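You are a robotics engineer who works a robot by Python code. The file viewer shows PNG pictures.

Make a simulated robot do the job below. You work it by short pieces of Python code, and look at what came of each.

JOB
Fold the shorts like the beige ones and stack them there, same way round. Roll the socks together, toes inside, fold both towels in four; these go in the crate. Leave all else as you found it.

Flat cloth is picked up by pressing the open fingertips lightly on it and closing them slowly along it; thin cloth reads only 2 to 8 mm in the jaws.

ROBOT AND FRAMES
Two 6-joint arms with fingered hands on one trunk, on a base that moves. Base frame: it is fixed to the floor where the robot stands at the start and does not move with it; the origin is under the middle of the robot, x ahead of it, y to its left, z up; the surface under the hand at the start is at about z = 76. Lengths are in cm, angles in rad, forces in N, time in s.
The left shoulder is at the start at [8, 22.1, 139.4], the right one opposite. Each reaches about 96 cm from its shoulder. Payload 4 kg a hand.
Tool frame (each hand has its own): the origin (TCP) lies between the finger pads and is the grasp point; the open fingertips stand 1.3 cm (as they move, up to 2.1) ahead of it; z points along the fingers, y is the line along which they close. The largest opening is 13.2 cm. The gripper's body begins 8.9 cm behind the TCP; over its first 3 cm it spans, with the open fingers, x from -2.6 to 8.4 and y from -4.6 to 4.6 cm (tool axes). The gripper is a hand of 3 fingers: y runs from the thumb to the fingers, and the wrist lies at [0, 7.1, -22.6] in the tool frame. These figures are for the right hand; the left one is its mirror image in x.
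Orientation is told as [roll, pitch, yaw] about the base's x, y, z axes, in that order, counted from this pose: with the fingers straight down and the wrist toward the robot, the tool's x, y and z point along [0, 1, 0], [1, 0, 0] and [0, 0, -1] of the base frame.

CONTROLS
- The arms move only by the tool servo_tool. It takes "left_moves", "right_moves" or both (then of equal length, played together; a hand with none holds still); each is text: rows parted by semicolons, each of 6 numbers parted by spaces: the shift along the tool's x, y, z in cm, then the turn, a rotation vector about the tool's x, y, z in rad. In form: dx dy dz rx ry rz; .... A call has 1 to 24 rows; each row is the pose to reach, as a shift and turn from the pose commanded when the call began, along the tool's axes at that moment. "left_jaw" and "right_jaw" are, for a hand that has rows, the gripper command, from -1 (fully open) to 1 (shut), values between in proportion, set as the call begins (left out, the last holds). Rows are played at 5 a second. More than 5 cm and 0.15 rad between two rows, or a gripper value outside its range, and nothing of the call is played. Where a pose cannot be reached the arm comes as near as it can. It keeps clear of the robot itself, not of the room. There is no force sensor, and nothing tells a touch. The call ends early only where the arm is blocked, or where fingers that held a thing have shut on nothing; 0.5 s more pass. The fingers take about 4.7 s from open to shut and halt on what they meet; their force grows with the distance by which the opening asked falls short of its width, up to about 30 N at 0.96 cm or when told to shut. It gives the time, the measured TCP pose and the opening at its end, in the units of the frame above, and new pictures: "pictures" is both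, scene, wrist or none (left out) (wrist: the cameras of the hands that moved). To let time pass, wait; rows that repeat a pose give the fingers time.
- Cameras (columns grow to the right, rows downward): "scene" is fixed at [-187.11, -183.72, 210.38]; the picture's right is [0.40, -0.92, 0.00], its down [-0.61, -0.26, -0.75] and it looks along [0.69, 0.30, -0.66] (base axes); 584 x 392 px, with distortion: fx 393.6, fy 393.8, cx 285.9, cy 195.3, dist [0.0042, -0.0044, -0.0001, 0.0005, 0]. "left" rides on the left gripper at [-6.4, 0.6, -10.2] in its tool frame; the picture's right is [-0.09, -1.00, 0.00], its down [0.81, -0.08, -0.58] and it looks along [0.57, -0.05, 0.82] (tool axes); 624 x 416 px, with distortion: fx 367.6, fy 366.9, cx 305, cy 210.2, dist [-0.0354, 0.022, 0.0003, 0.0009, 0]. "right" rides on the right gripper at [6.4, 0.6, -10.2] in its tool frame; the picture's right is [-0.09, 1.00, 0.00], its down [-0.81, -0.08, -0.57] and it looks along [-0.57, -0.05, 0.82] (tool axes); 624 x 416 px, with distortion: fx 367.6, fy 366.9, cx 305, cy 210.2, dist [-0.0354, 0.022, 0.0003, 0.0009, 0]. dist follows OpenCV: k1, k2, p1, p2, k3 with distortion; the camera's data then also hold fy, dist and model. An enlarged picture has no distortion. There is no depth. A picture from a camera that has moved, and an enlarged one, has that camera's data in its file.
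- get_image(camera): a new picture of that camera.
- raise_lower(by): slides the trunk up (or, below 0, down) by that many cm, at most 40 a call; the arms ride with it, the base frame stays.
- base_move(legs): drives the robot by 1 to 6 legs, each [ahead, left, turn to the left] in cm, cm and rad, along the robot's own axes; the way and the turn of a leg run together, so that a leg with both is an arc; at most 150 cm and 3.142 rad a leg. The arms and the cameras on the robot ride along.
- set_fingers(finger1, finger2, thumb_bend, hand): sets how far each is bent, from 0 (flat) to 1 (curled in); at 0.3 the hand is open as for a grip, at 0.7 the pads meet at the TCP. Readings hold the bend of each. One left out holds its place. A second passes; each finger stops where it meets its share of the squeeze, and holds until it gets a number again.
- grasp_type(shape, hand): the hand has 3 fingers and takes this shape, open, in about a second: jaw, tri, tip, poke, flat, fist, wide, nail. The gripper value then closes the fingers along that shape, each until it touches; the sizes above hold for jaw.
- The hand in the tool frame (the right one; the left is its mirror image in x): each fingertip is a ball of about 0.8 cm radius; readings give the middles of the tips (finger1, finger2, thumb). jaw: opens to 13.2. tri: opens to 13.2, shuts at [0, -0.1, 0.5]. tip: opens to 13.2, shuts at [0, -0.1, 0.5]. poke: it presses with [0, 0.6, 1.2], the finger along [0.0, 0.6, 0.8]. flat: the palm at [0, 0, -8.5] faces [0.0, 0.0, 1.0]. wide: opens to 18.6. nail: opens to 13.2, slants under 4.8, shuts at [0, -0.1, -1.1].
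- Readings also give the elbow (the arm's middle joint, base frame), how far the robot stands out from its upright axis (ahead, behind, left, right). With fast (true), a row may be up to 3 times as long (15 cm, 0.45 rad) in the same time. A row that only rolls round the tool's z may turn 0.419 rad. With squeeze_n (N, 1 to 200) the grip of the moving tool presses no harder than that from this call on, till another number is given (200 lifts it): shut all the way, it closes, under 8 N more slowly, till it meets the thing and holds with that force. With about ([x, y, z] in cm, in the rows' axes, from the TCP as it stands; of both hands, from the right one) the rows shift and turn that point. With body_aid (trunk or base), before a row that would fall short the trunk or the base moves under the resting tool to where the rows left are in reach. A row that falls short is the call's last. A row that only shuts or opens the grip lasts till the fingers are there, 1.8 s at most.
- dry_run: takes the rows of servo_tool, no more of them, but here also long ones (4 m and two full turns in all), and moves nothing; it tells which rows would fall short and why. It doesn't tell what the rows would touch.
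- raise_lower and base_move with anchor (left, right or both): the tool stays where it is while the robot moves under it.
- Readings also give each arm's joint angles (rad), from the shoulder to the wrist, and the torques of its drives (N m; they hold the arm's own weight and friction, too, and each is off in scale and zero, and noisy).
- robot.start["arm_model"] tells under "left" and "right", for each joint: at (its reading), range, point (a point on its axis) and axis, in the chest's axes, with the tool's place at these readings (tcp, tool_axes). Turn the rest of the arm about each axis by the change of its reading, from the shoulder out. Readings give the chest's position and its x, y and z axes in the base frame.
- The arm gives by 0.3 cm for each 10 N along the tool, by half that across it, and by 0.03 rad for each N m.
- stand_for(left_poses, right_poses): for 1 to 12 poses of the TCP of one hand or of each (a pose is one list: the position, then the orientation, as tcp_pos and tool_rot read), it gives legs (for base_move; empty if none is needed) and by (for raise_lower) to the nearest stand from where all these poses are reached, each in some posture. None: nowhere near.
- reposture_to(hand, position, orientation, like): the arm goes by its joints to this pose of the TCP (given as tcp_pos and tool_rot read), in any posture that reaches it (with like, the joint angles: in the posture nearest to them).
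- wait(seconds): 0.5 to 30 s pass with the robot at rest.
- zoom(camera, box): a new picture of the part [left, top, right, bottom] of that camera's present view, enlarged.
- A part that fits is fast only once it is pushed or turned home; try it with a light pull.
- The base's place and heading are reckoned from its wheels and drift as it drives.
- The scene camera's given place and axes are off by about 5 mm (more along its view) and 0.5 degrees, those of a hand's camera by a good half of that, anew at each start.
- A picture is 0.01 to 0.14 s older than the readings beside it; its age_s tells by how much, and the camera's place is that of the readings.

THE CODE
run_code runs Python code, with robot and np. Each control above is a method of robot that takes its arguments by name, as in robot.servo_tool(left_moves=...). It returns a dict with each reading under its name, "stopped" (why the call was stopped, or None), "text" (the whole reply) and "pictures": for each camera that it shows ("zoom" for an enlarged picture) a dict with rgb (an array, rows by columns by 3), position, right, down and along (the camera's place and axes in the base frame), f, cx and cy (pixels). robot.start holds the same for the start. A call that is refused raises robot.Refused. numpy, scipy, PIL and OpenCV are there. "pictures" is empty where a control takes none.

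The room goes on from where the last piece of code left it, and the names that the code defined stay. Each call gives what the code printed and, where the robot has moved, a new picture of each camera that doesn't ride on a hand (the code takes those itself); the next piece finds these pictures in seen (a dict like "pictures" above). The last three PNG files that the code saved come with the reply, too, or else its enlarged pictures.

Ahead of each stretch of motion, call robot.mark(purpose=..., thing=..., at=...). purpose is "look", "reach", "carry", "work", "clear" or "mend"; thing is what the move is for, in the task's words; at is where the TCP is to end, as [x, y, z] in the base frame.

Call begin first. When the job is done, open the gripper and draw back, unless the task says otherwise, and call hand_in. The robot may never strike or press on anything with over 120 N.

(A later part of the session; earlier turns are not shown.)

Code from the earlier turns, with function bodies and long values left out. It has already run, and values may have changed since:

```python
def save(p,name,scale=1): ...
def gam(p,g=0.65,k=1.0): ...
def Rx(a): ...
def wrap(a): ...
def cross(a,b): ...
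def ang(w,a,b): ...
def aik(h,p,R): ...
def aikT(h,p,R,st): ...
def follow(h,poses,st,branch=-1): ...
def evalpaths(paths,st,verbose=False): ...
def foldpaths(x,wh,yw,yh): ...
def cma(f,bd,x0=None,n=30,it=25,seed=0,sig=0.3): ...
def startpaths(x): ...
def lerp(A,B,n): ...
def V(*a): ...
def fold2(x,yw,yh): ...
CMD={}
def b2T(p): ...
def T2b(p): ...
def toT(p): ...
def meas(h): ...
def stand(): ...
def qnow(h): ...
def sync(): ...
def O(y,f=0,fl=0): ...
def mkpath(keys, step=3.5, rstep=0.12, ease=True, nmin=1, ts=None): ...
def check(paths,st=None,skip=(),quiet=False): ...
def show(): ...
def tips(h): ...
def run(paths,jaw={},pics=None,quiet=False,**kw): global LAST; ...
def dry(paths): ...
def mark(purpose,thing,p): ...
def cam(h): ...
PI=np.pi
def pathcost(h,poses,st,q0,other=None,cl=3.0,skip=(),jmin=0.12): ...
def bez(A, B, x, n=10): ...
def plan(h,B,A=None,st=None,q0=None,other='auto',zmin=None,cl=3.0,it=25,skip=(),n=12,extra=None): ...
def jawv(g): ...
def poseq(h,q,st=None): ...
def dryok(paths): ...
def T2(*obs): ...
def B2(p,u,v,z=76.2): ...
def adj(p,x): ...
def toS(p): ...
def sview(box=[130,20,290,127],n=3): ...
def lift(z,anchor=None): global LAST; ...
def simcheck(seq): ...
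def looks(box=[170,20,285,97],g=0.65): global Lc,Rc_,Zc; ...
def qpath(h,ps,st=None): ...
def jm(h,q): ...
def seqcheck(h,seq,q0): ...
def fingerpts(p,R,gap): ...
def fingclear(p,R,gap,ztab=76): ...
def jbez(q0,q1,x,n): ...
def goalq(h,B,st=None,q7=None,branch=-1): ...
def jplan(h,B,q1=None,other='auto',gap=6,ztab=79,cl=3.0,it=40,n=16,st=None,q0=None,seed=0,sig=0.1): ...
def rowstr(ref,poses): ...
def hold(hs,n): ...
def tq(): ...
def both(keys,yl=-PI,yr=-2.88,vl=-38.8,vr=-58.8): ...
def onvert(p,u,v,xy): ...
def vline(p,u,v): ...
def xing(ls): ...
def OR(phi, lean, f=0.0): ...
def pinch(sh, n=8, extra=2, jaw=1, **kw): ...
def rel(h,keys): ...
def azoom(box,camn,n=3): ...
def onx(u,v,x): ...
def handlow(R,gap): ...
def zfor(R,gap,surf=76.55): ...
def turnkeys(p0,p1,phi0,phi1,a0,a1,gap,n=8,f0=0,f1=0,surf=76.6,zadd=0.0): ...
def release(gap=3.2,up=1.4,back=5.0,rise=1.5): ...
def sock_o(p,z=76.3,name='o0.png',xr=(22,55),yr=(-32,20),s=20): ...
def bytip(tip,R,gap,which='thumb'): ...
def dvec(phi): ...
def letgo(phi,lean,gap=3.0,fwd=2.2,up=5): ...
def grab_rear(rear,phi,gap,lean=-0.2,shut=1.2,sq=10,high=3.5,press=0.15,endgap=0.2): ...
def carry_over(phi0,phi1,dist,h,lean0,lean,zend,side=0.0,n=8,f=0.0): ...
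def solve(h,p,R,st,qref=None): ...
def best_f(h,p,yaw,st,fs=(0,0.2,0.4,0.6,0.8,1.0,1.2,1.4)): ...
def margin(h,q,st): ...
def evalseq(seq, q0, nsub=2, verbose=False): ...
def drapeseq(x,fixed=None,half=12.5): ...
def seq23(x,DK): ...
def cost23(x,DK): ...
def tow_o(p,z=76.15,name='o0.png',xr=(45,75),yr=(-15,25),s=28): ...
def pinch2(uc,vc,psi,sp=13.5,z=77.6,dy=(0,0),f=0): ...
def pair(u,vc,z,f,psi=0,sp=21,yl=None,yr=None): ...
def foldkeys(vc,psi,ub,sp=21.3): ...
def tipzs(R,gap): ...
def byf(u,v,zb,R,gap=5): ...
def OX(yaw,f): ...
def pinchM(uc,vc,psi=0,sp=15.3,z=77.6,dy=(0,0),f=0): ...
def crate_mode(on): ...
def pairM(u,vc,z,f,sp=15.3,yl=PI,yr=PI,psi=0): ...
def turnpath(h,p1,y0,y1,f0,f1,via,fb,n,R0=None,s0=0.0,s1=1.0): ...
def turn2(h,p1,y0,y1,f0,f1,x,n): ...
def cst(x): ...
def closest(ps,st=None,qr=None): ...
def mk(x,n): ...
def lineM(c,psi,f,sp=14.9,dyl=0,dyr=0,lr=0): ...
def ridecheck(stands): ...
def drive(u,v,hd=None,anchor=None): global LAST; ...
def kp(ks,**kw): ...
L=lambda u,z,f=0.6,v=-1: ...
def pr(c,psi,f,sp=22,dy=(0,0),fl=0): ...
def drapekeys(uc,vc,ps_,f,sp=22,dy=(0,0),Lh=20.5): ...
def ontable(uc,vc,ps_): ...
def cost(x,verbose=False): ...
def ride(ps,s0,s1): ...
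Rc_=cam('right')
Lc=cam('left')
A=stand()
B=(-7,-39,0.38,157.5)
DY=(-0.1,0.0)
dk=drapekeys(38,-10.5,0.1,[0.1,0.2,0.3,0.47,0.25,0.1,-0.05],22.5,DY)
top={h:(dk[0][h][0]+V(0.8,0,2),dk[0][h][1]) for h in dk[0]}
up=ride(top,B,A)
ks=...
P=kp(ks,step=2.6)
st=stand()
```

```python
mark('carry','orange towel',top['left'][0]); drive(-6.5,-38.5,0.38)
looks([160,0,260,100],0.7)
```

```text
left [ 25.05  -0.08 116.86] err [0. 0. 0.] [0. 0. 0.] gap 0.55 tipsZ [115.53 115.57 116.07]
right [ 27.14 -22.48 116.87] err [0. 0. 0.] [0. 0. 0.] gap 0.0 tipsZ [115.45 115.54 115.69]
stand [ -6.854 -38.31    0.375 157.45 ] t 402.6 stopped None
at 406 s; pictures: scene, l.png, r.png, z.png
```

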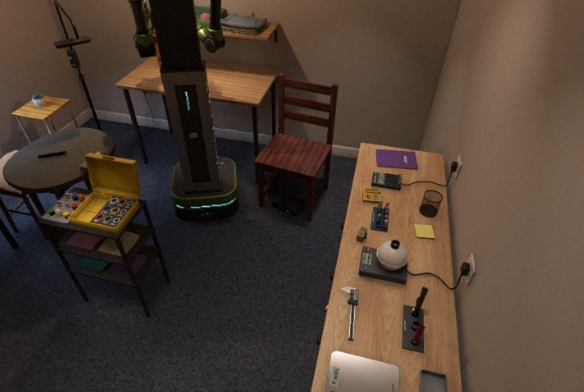

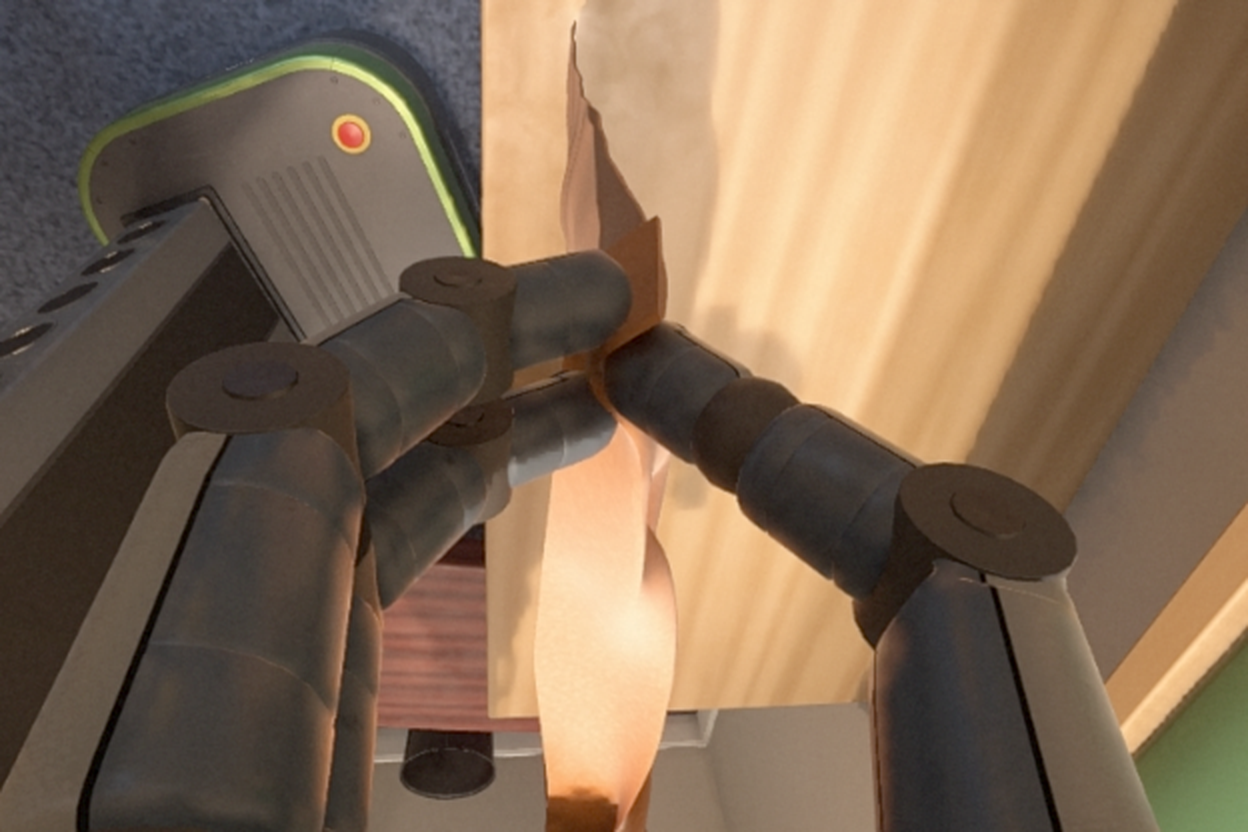

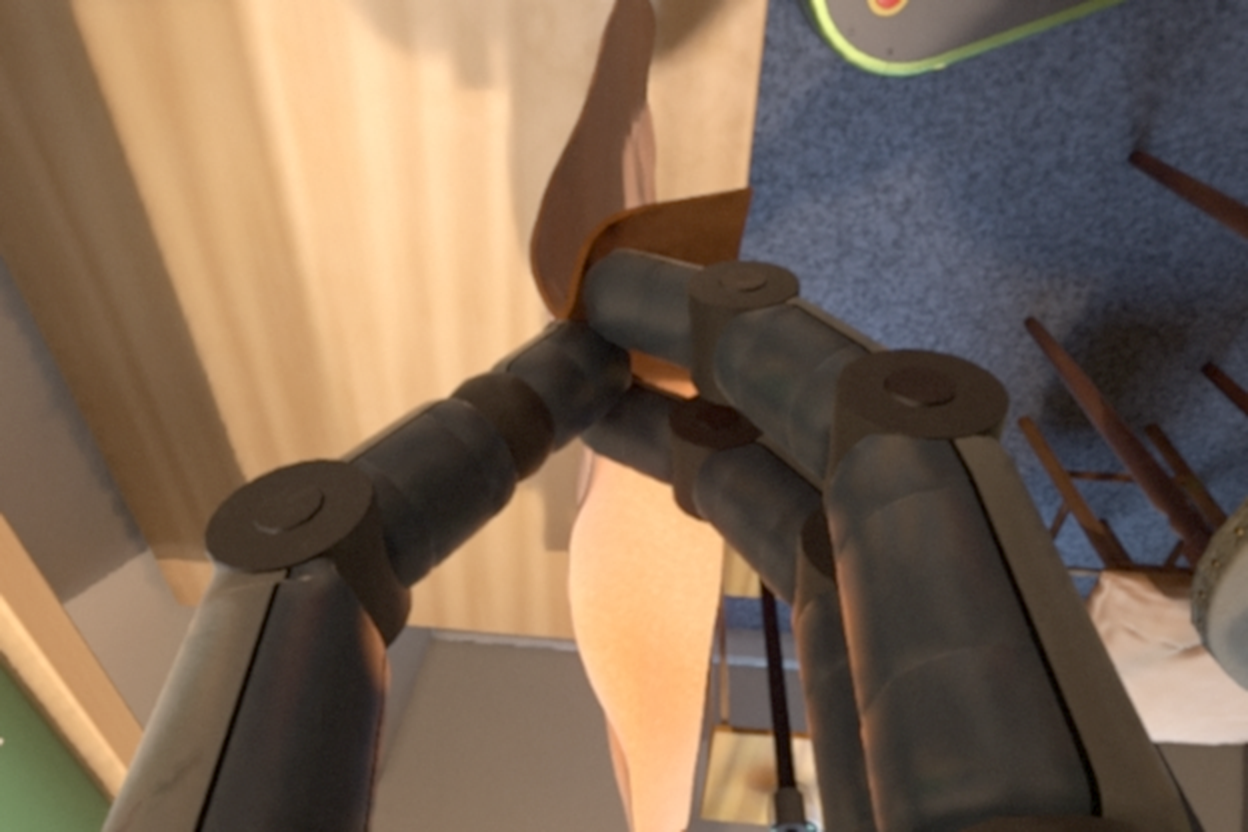

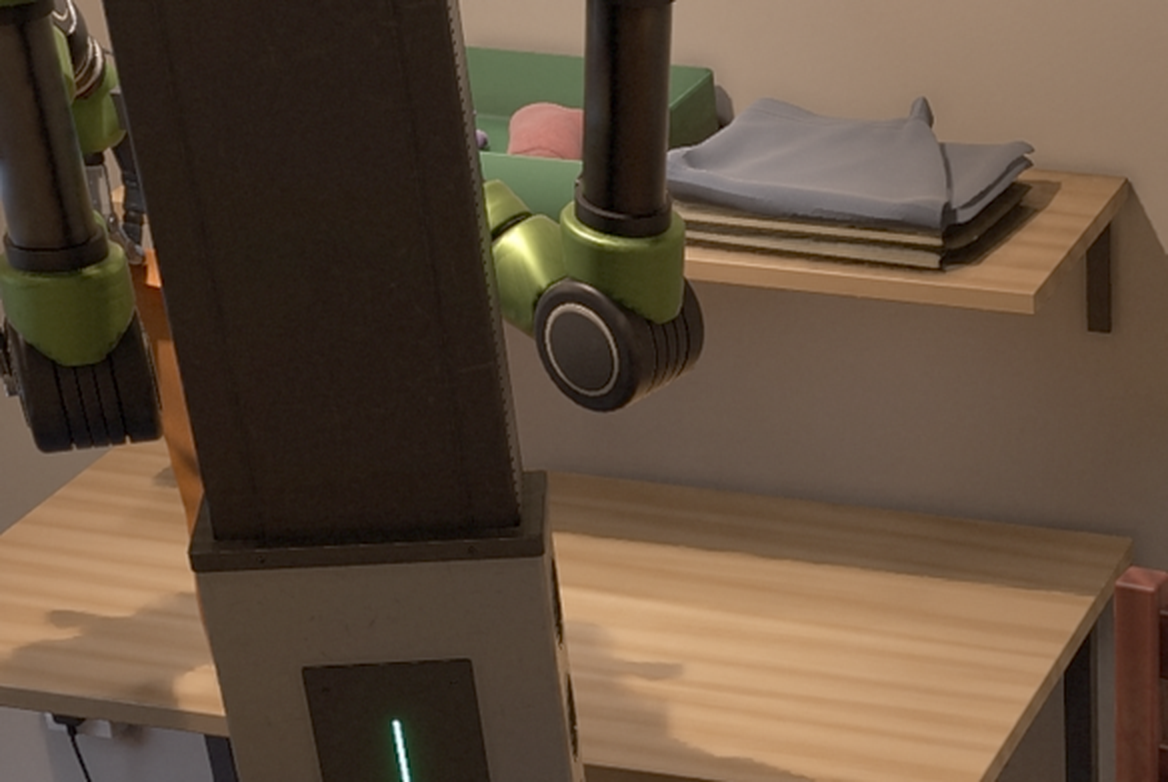

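```python
print('BL corner',np.round(B2(Lc,575,20,77.5),1),'table edge',np.round(B2(Lc,482,5,76),1),np.round(B2(Lc,490,715,76),1),np.round(B2(Rc_,765,5,76),1))
c0=(CMD['left'][0]+CMD['right'][0])/2; PS=0.1; dd=V(np.cos(PS),np.sin(PS),0)
def D(s,z,f,psi=None,off=0,sp=22.5,dy=None): return pr(V(c0[0],c0[1],z)+dd*s+V(-dd[1],dd[0],0)*off,PS if psi is None else psi,f,sp,DY if dy is None else dy)
ks=[D(2,115.3,0.13),D(6,113.3,0.2),D(11.5,108,0.27)]
P=kp(ks,step=1.5); check(P)
if dryok(P):
    mark('work','orange towel',P['left'][-1][0]); run(P)
looks([160,0,260,100],0.7)
```

```text
BL corner [26.7  0.6 77.5] table edge [21.2  0.8 76. ] [ 21.  -72.9  76. ] [ 21.7 -24.3  76. ]
n 10 {'left': "jm 0.20@0 env (11.1, ('shelf', 21))@9 dq 0.06 qend [0.1, -0.07, 1.98, 0.45, -1.05, 2.62]", 'right': "jm 0.22@0 env (9.0, ('shelf', 21))@9 dq 0.06 qend [-0.73, 0.01, 1.89, -0.8, -1.36, -2.2]"} armarm 13.3@9
left [ 36.37   1.03 108.03] err [-0.05 -0.03  0.03] [ 0.003  0.001 -0.001] gap 0.55 tipsZ [106.62 106.65 107.35]
right [ 38.62 -21.44 108.01] err [-0.04 -0.11  0.01] [0.001 0.004 0.001] gap 0.0 tipsZ [106.53 106.65 106.9 ]
stand [ -6.813 -38.377   0.375 157.45 ] t 408.0 stopped None
at 409 s; pictures: scene, l.png, r.png, z.png
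```

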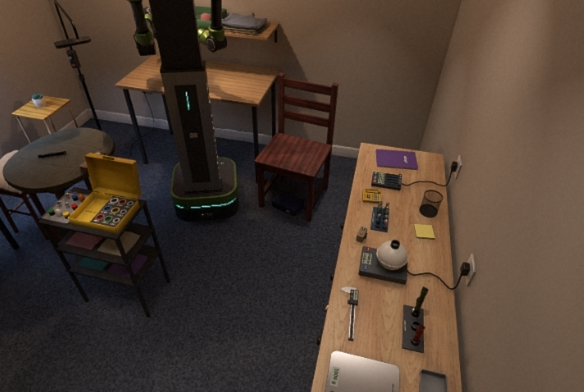

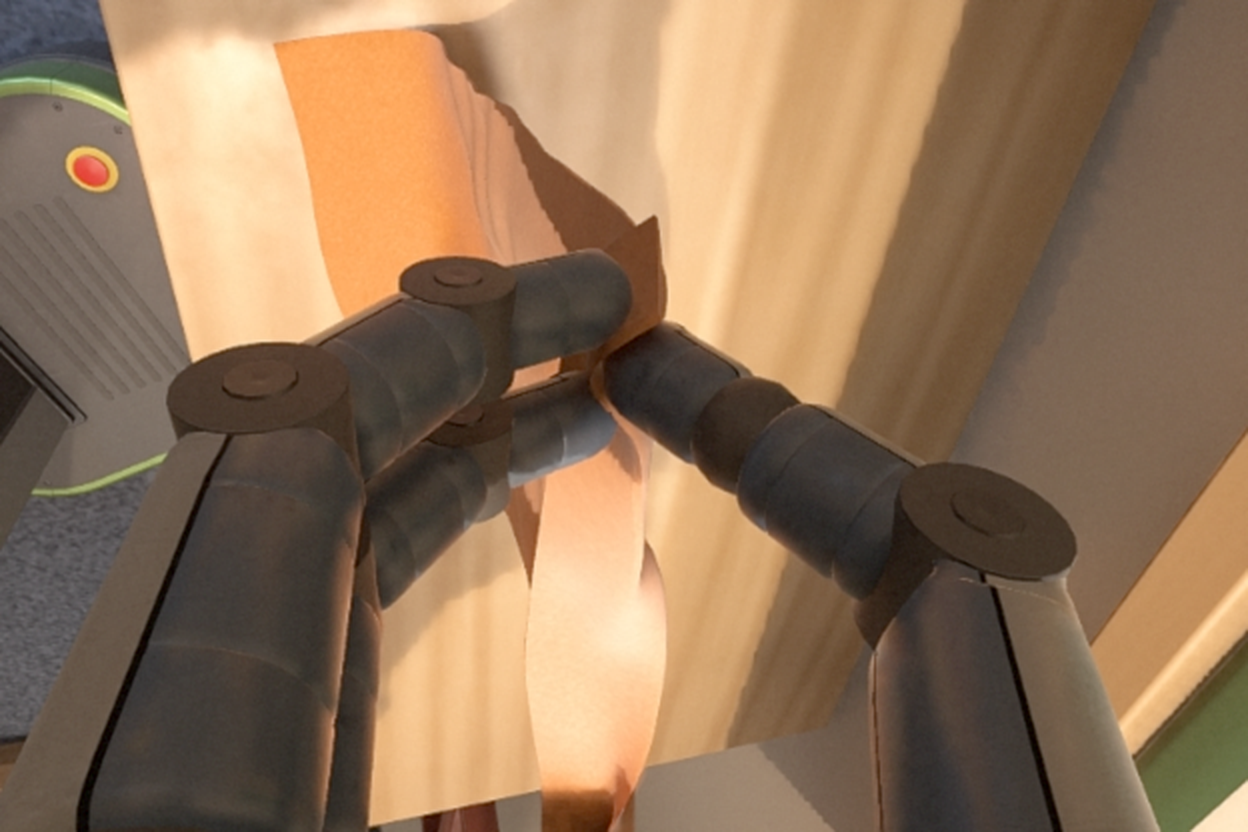

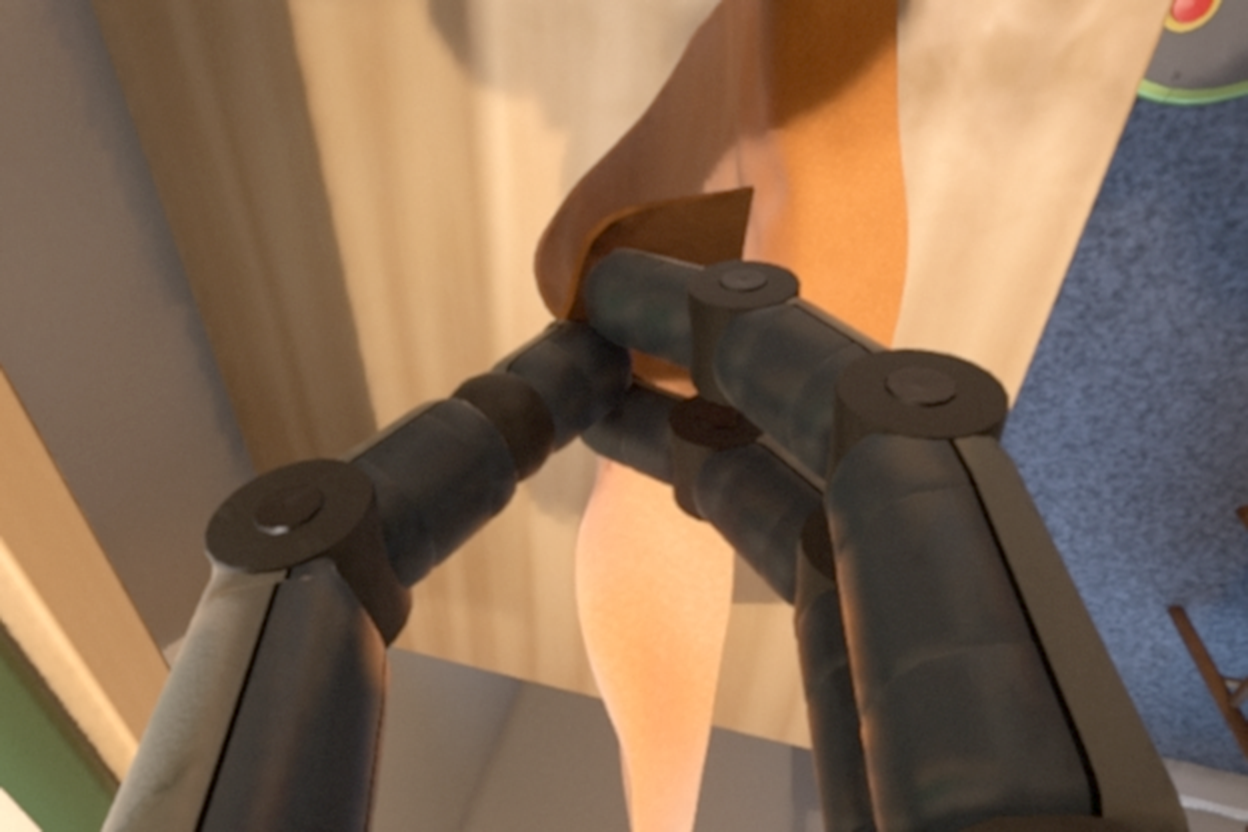

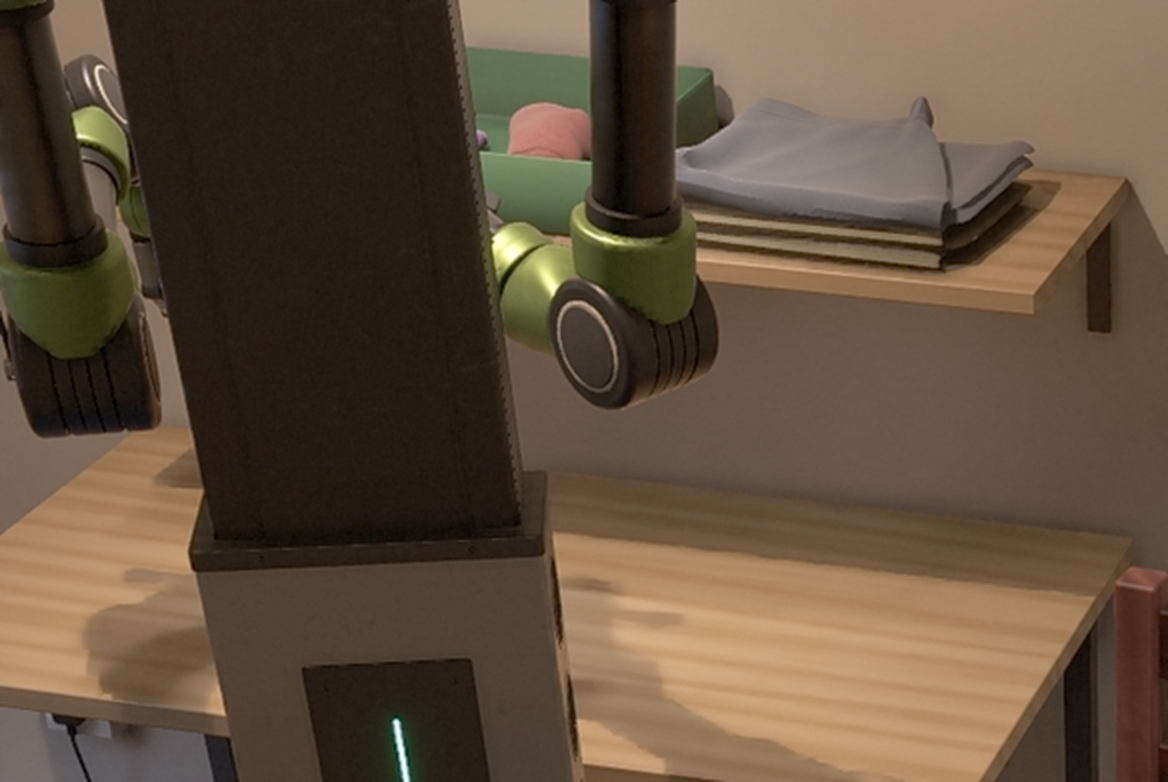

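```python
for n,(p,u,v) in {'BL':(Lc,274,44),'e1':(Lc,318,230),'e2':(Lc,345,315),'side':(Lc,430,31),'r1':(Rc_,897,5),'r2':(Rc_,908,230),'r3':(Rc_,895,340)}.items():
    print(n,np.round(B2(p,u,v,76.15),1))
ks=[D(16.5,102.5,0.42),D(21,97,0.55),D(23,93.8,0.55)]
P=kp(ks,step=1.8); check(P)
```

```text
BL [28.3  0.9 76.2]
e1 [29.2 -8.4 76.2]
e2 [ 30.1 -13.7  76.2]
side [35.7  1.8 76.2]
r1 [ 33.3 -24.3  76.2]
r2 [ 30.4 -13.6  76.2]
r3 [29.6 -6.8 76.2]
n 11 {'left': "jm 0.40@0 env (5.1, ('shelf', 21))@6 dq 0.15 qend [0.05, 0.13, 1.21, 1.29, -0.42, 1.73]", 'right': "jm 0.69@0 env (3.2, ('shelf', 21))@6 dq 0.09 qend [-0.61, 0.16, 1.17, -1.34, -0.88, -1.58]"} armarm 13.3@10
at 409 s; pictures: none, as the robot has not moved
```

```python
PS=0.18; dd=V(np.cos(PS),np.sin(PS),0); c0=V(30.6,-12.6,0)
for ff in (0.62,0.7):
    ks=[D(12,102.8,0.47,0.14,0.7),D(16.5,98,ff,0.18,0.4),D(20.3,94,ff,0.18,0.3)]
    P=kp(ks,step=1.8); check(P)
if dryok(P):
    mark('work','orange towel',P['left'][-1][0]); run(P)
looks([160,0,260,100],0.7)
```

```text
n 12 {'left': "jm 0.40@0 env (5.8, ('shelf', 21))@8 dq 0.20 qend [0.05, 0.13, 1.18, 1.54, -0.36, 1.55]", 'right': "jm 0.69@0 env (2.8, ('shelf', 21))@6 dq 0.10 qend [-0.58, 0.2, 1.09, -1.48, -0.8, -1.53]"} armarm 13.3@8
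n 12 {'left': "jm 0.40@0 env (6.3, ('shelf', 21))@8 dq 0.33 qend [0.06, 0.12, 1.15, 1.87, -0.39, 1.24]", 'right': "jm 0.69@0 env (3.2, ('shelf', 21))@6 dq 0.14 qend [-0.6, 0.2, 1.04, -1.62, -0.84, -1.4]"} armarm 13.3@8
left [48.44  2.4  94.11] err [-0.07  0.01  0.11] [0.001 0.001 0.003] gap 0.55 tipsZ [92.51 92.64 93.7 ]
right [ 52.46 -19.77  94.05] err [-0.07 -0.04  0.05] [ 0.004 -0.001 -0.   ] gap 0.0 tipsZ [92.46 92.64 93.15]
stand [ -6.771 -38.363   0.375 157.45 ] t 412.1 stopped None
at 412 s; pictures: scene, l.png, r.png, z.png
```

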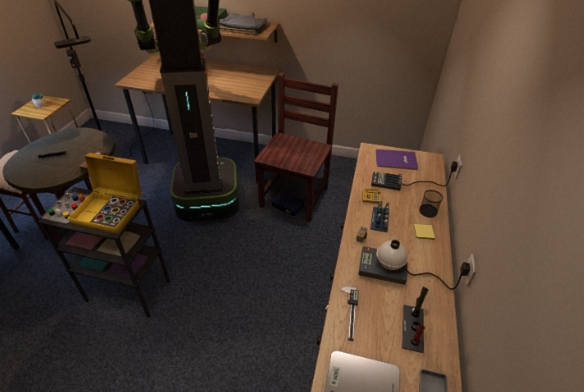

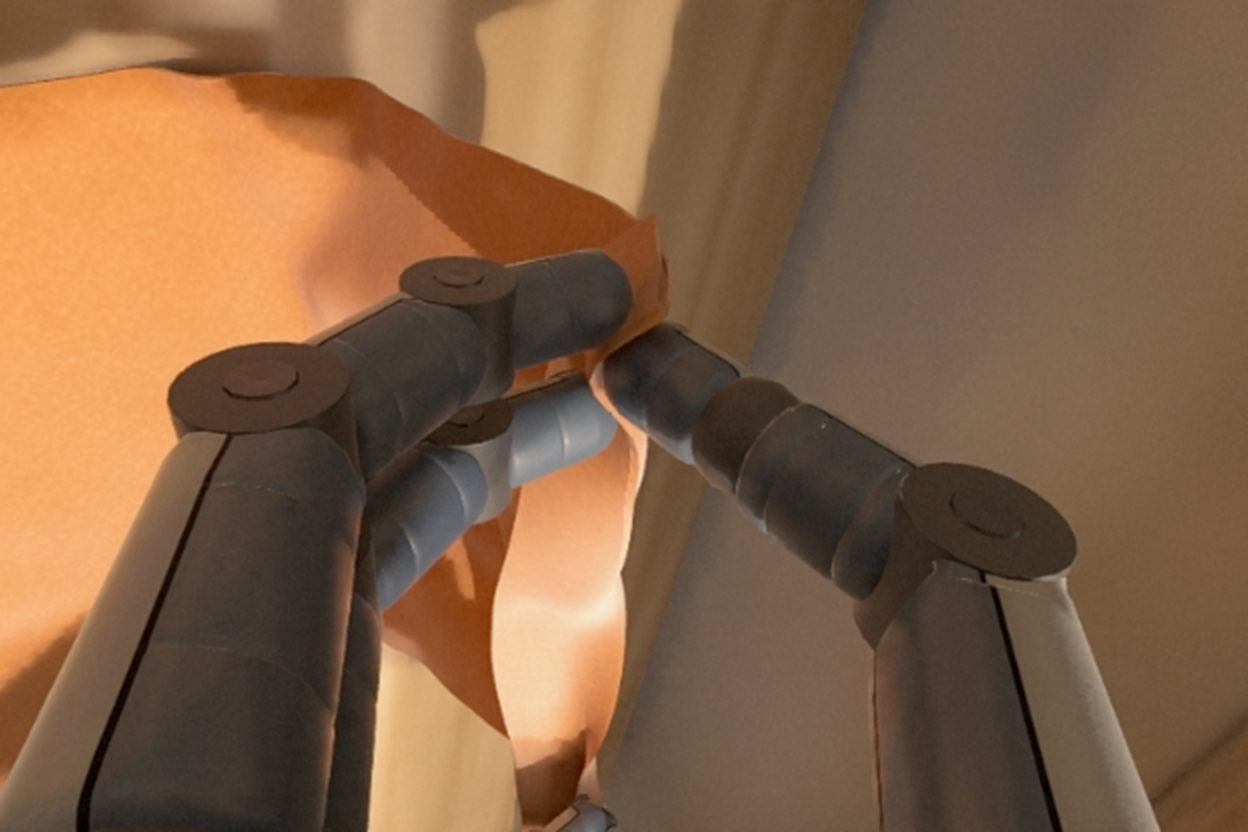

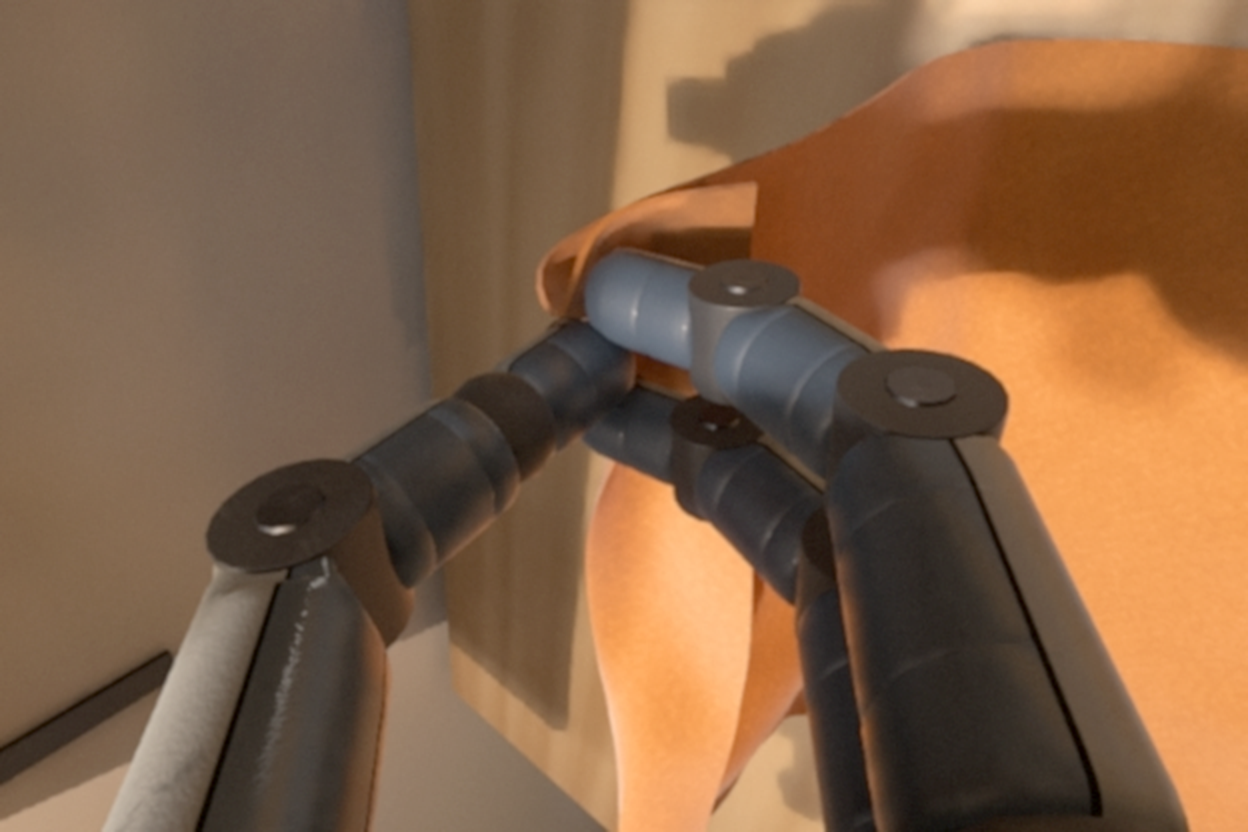

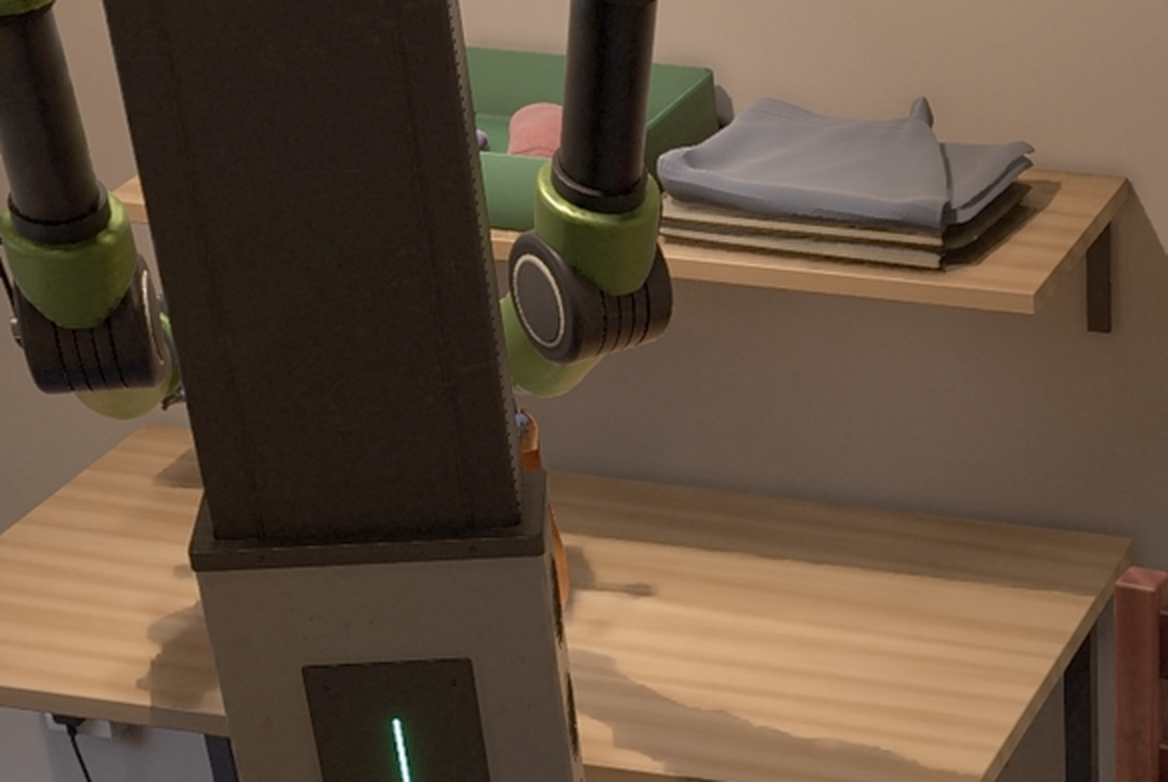

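```python
for n,(p,u,v) in {'side':(Lc,2,85),'side2':(Lc,150,67),'touch':(Lc,360,78),'rs1':(Rc_,1245,48),'rtouch':(Rc_,1000,40)}.items():
    print(n,np.round(B2(p,u,v,76.15),1))
ks=[D(15.5,92.5,0.48,0.18,0.2),D(10,88,0.22,0.18,0.1),D(7,84,0.05,0.18,0.0)]
P=kp(ks,step=1.8); check(P)
if dryok(P):
    mark('work','orange towel',P['left'][-1][0]); run(P)
looks([160,0,260,100],0.8); OR5=(Lc,Rc_)
```

```text
side [42.7  2.4 76.2]
side2 [46.1  3.  76.2]
touch [52.3  2.8 76.2]
rs1 [ 47.1 -24.7  76.2]
rtouch [ 52.9 -24.1  76.2]
n 10 {'left': "jm 0.42@9 env (7.5, ('shelf', 21))@0 dq 0.27 qend [0.01, 0.06, 1.2, 0.39, -0.57, 2.58]", 'right': "jm 1.03@9 env (4.5, ('shelf', 18))@0 dq 0.13 qend [-0.59, 0.12, 1.13, -0.73, -0.81, -1.97]"} armarm 13.3@9
left [35.42 -0.3  84.04] err [-0.06 -0.02  0.04] [-0.001 -0.001  0.   ] gap 0.55 tipsZ [82.73 82.79 83.21]
right [ 39.47 -22.51  84.08] err [-0.03 -0.09  0.08] [-0.001 -0.003 -0.004] gap 0.0 tipsZ [82.72 82.75 82.89]
stand [ -6.782 -38.371   0.375 157.45 ] t 414.9 stopped None
at 415 s; pictures: scene, l.png, r.png, z.png
```

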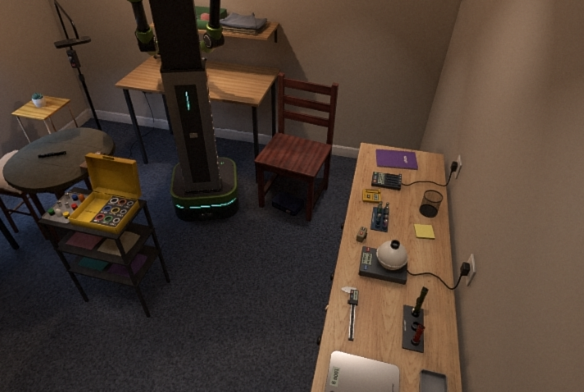

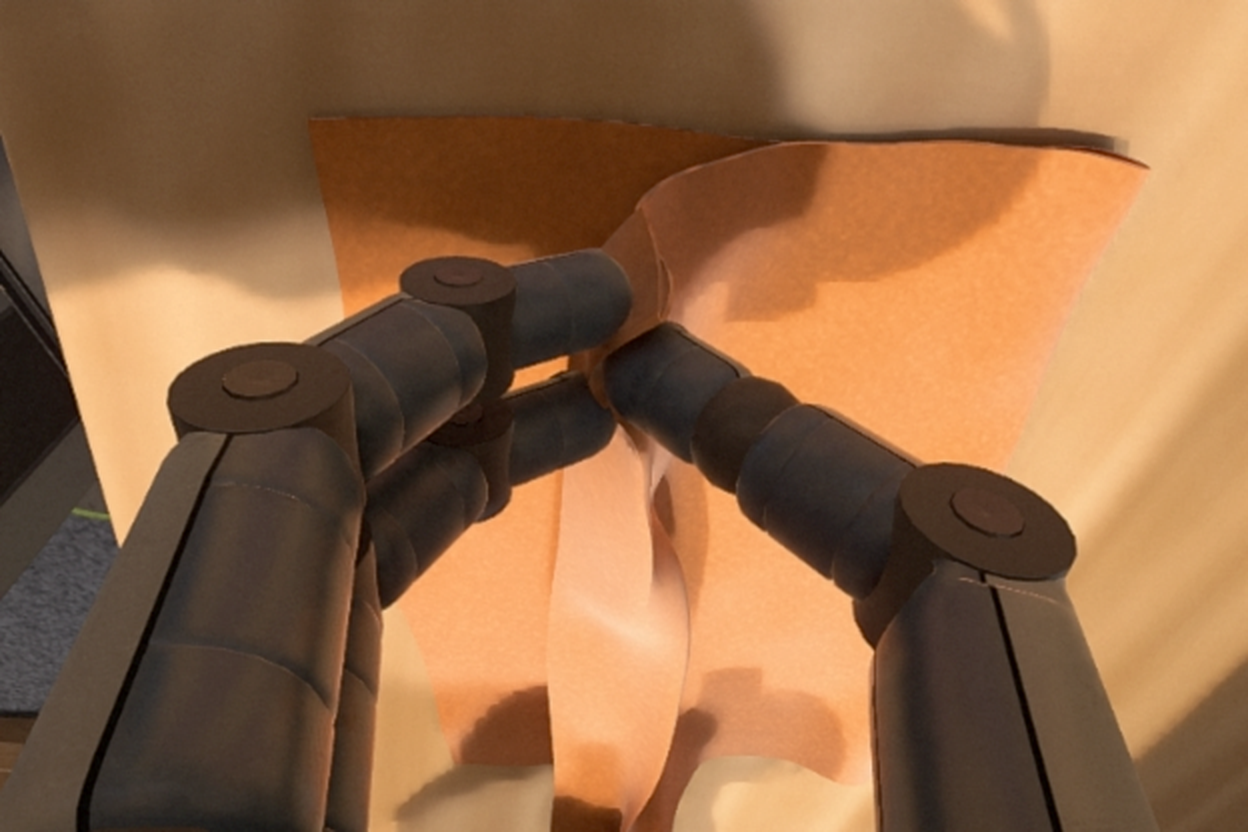

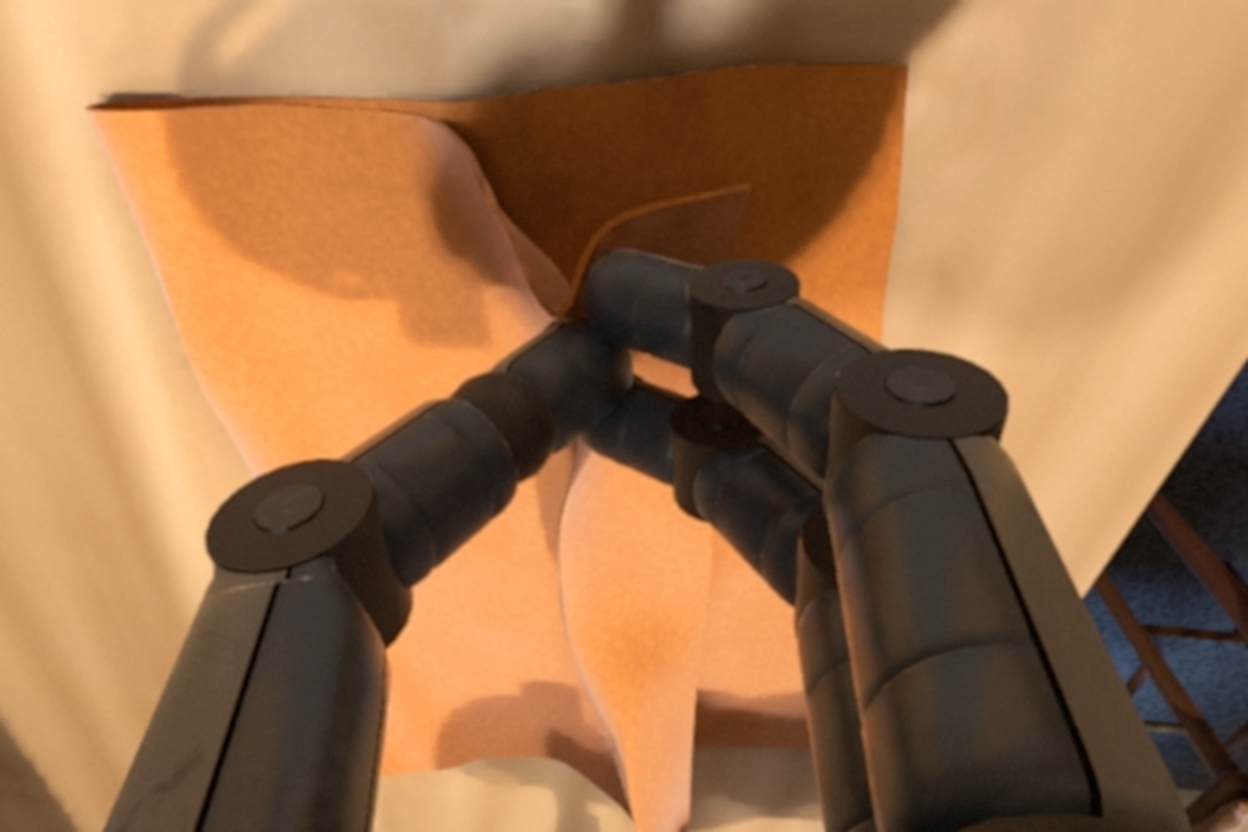

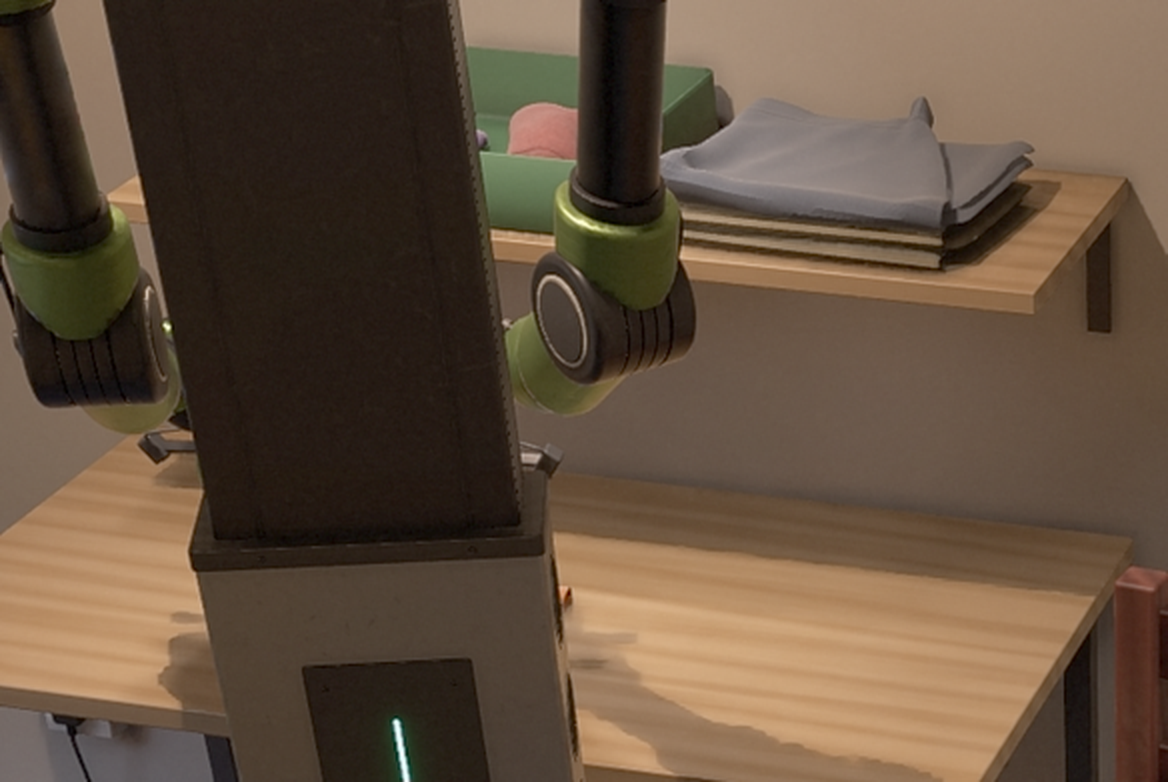

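```python
for n,(p,u,v,z) in {'BL':(Lc,309,118,76.15),'foldL':(Lc,1150,167,76.8),'sideL':(Lc,600,121,76.15),'sideL2':(Lc,800,142,76.5),'BR from L':(Lc,457,763,76.15),'BR':(Rc_,907,67,76.15),'foldR':(Rc_,87,107,76.8),'sideR':(Rc_,460,100,76.15),'sideR2':(Rc_,420,116,76.5),'foldR from L':(Lc,850,785,76.8)}.items():
    print(n,np.round(B2(p,u,v,z),1))
print('held L corner',[np.round(B2(Lc,642,207,z),1).tolist() for z in(82,83,84)],'held R corner',[np.round(B2(Rc_,750,186,z),1).tolist() for z in(82,82.5,83)])
print(T2((Lc,850,785),(Rc_,87,107)))
```

```text
BL [28.5  0.9 76.2]
foldL [48.5  3.2 76.8]
sideL [35.1  1.9 76.2]
sideL2 [39.9  2.3 76.5]
BR from L [ 33.3 -26.2  76.2]
BR [ 33.6 -26.7  76.2]
foldR [ 52.2 -24.2  76.8]
sideR [ 43.6 -25.   76.2]
sideR2 [ 44.4 -24.6  76.5]
foldR from L [ 51.6 -25.5  76.8]
held L corner [[35.6, 2.0, 82.0], [35.5, 2.3, 83.0], [35.3, 2.6, 84.0]] held R corner [[37.5, -25.4, 82.0], [37.5, -25.5, 82.5], [37.6, -25.7, 83.0]]
(array([ 51.33, -24.5 ,  77.51]), [0.31, 0.31])
at 415 s; pictures: none, as the robot has not moved
```

```python
ks={'left':[(V(32.6,-1.0,81),O(PI+0.08,-0.08)),(V(31.0,-1.35,78.1),O(PI+0.08,-0.15))],
    'right':[(V(37.2,-23.1,81),O(PI+0.18,-0.03)),(V(36.1,-23.4,78.1),O(PI+0.18,-0.05))]}
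P=mkpath(ks,step=1.3,nmin=5); check(P)
if dryok(P):
    mark('work','orange towel',P['left'][-1][0]); run(P)
looks([160,0,260,100],0.75)
```

```text
n 6 {'left': "jm 0.32@5 env (9.4, ('table', 18))@5 dq 0.06 qend [-0.02, 0.13, 0.96, 0.25, -0.57, 2.68]", 'right': "jm 0.85@5 env (9.5, ('table', 18))@5 dq 0.06 qend [-0.6, 0.17, 0.89, -0.72, -0.7, -1.86]"} armarm 13.2@5
left [30.96 -1.39 78.19] err [-0.04 -0.04  0.09] [ 0.004 -0.001 -0.001] gap 0.52 tipsZ [77.03 77.04 77.23]
right [ 36.04 -23.46  78.2 ] err [-0.06 -0.06  0.1 ] [ 0.005  0.003 -0.003] gap 0.0 tipsZ [76.88 76.91 76.97]
stand [ -6.806 -38.398   0.375 157.45 ] t 416.9 stopped None
at 417 s; pictures: scene, l.png, r.png, z.png
```

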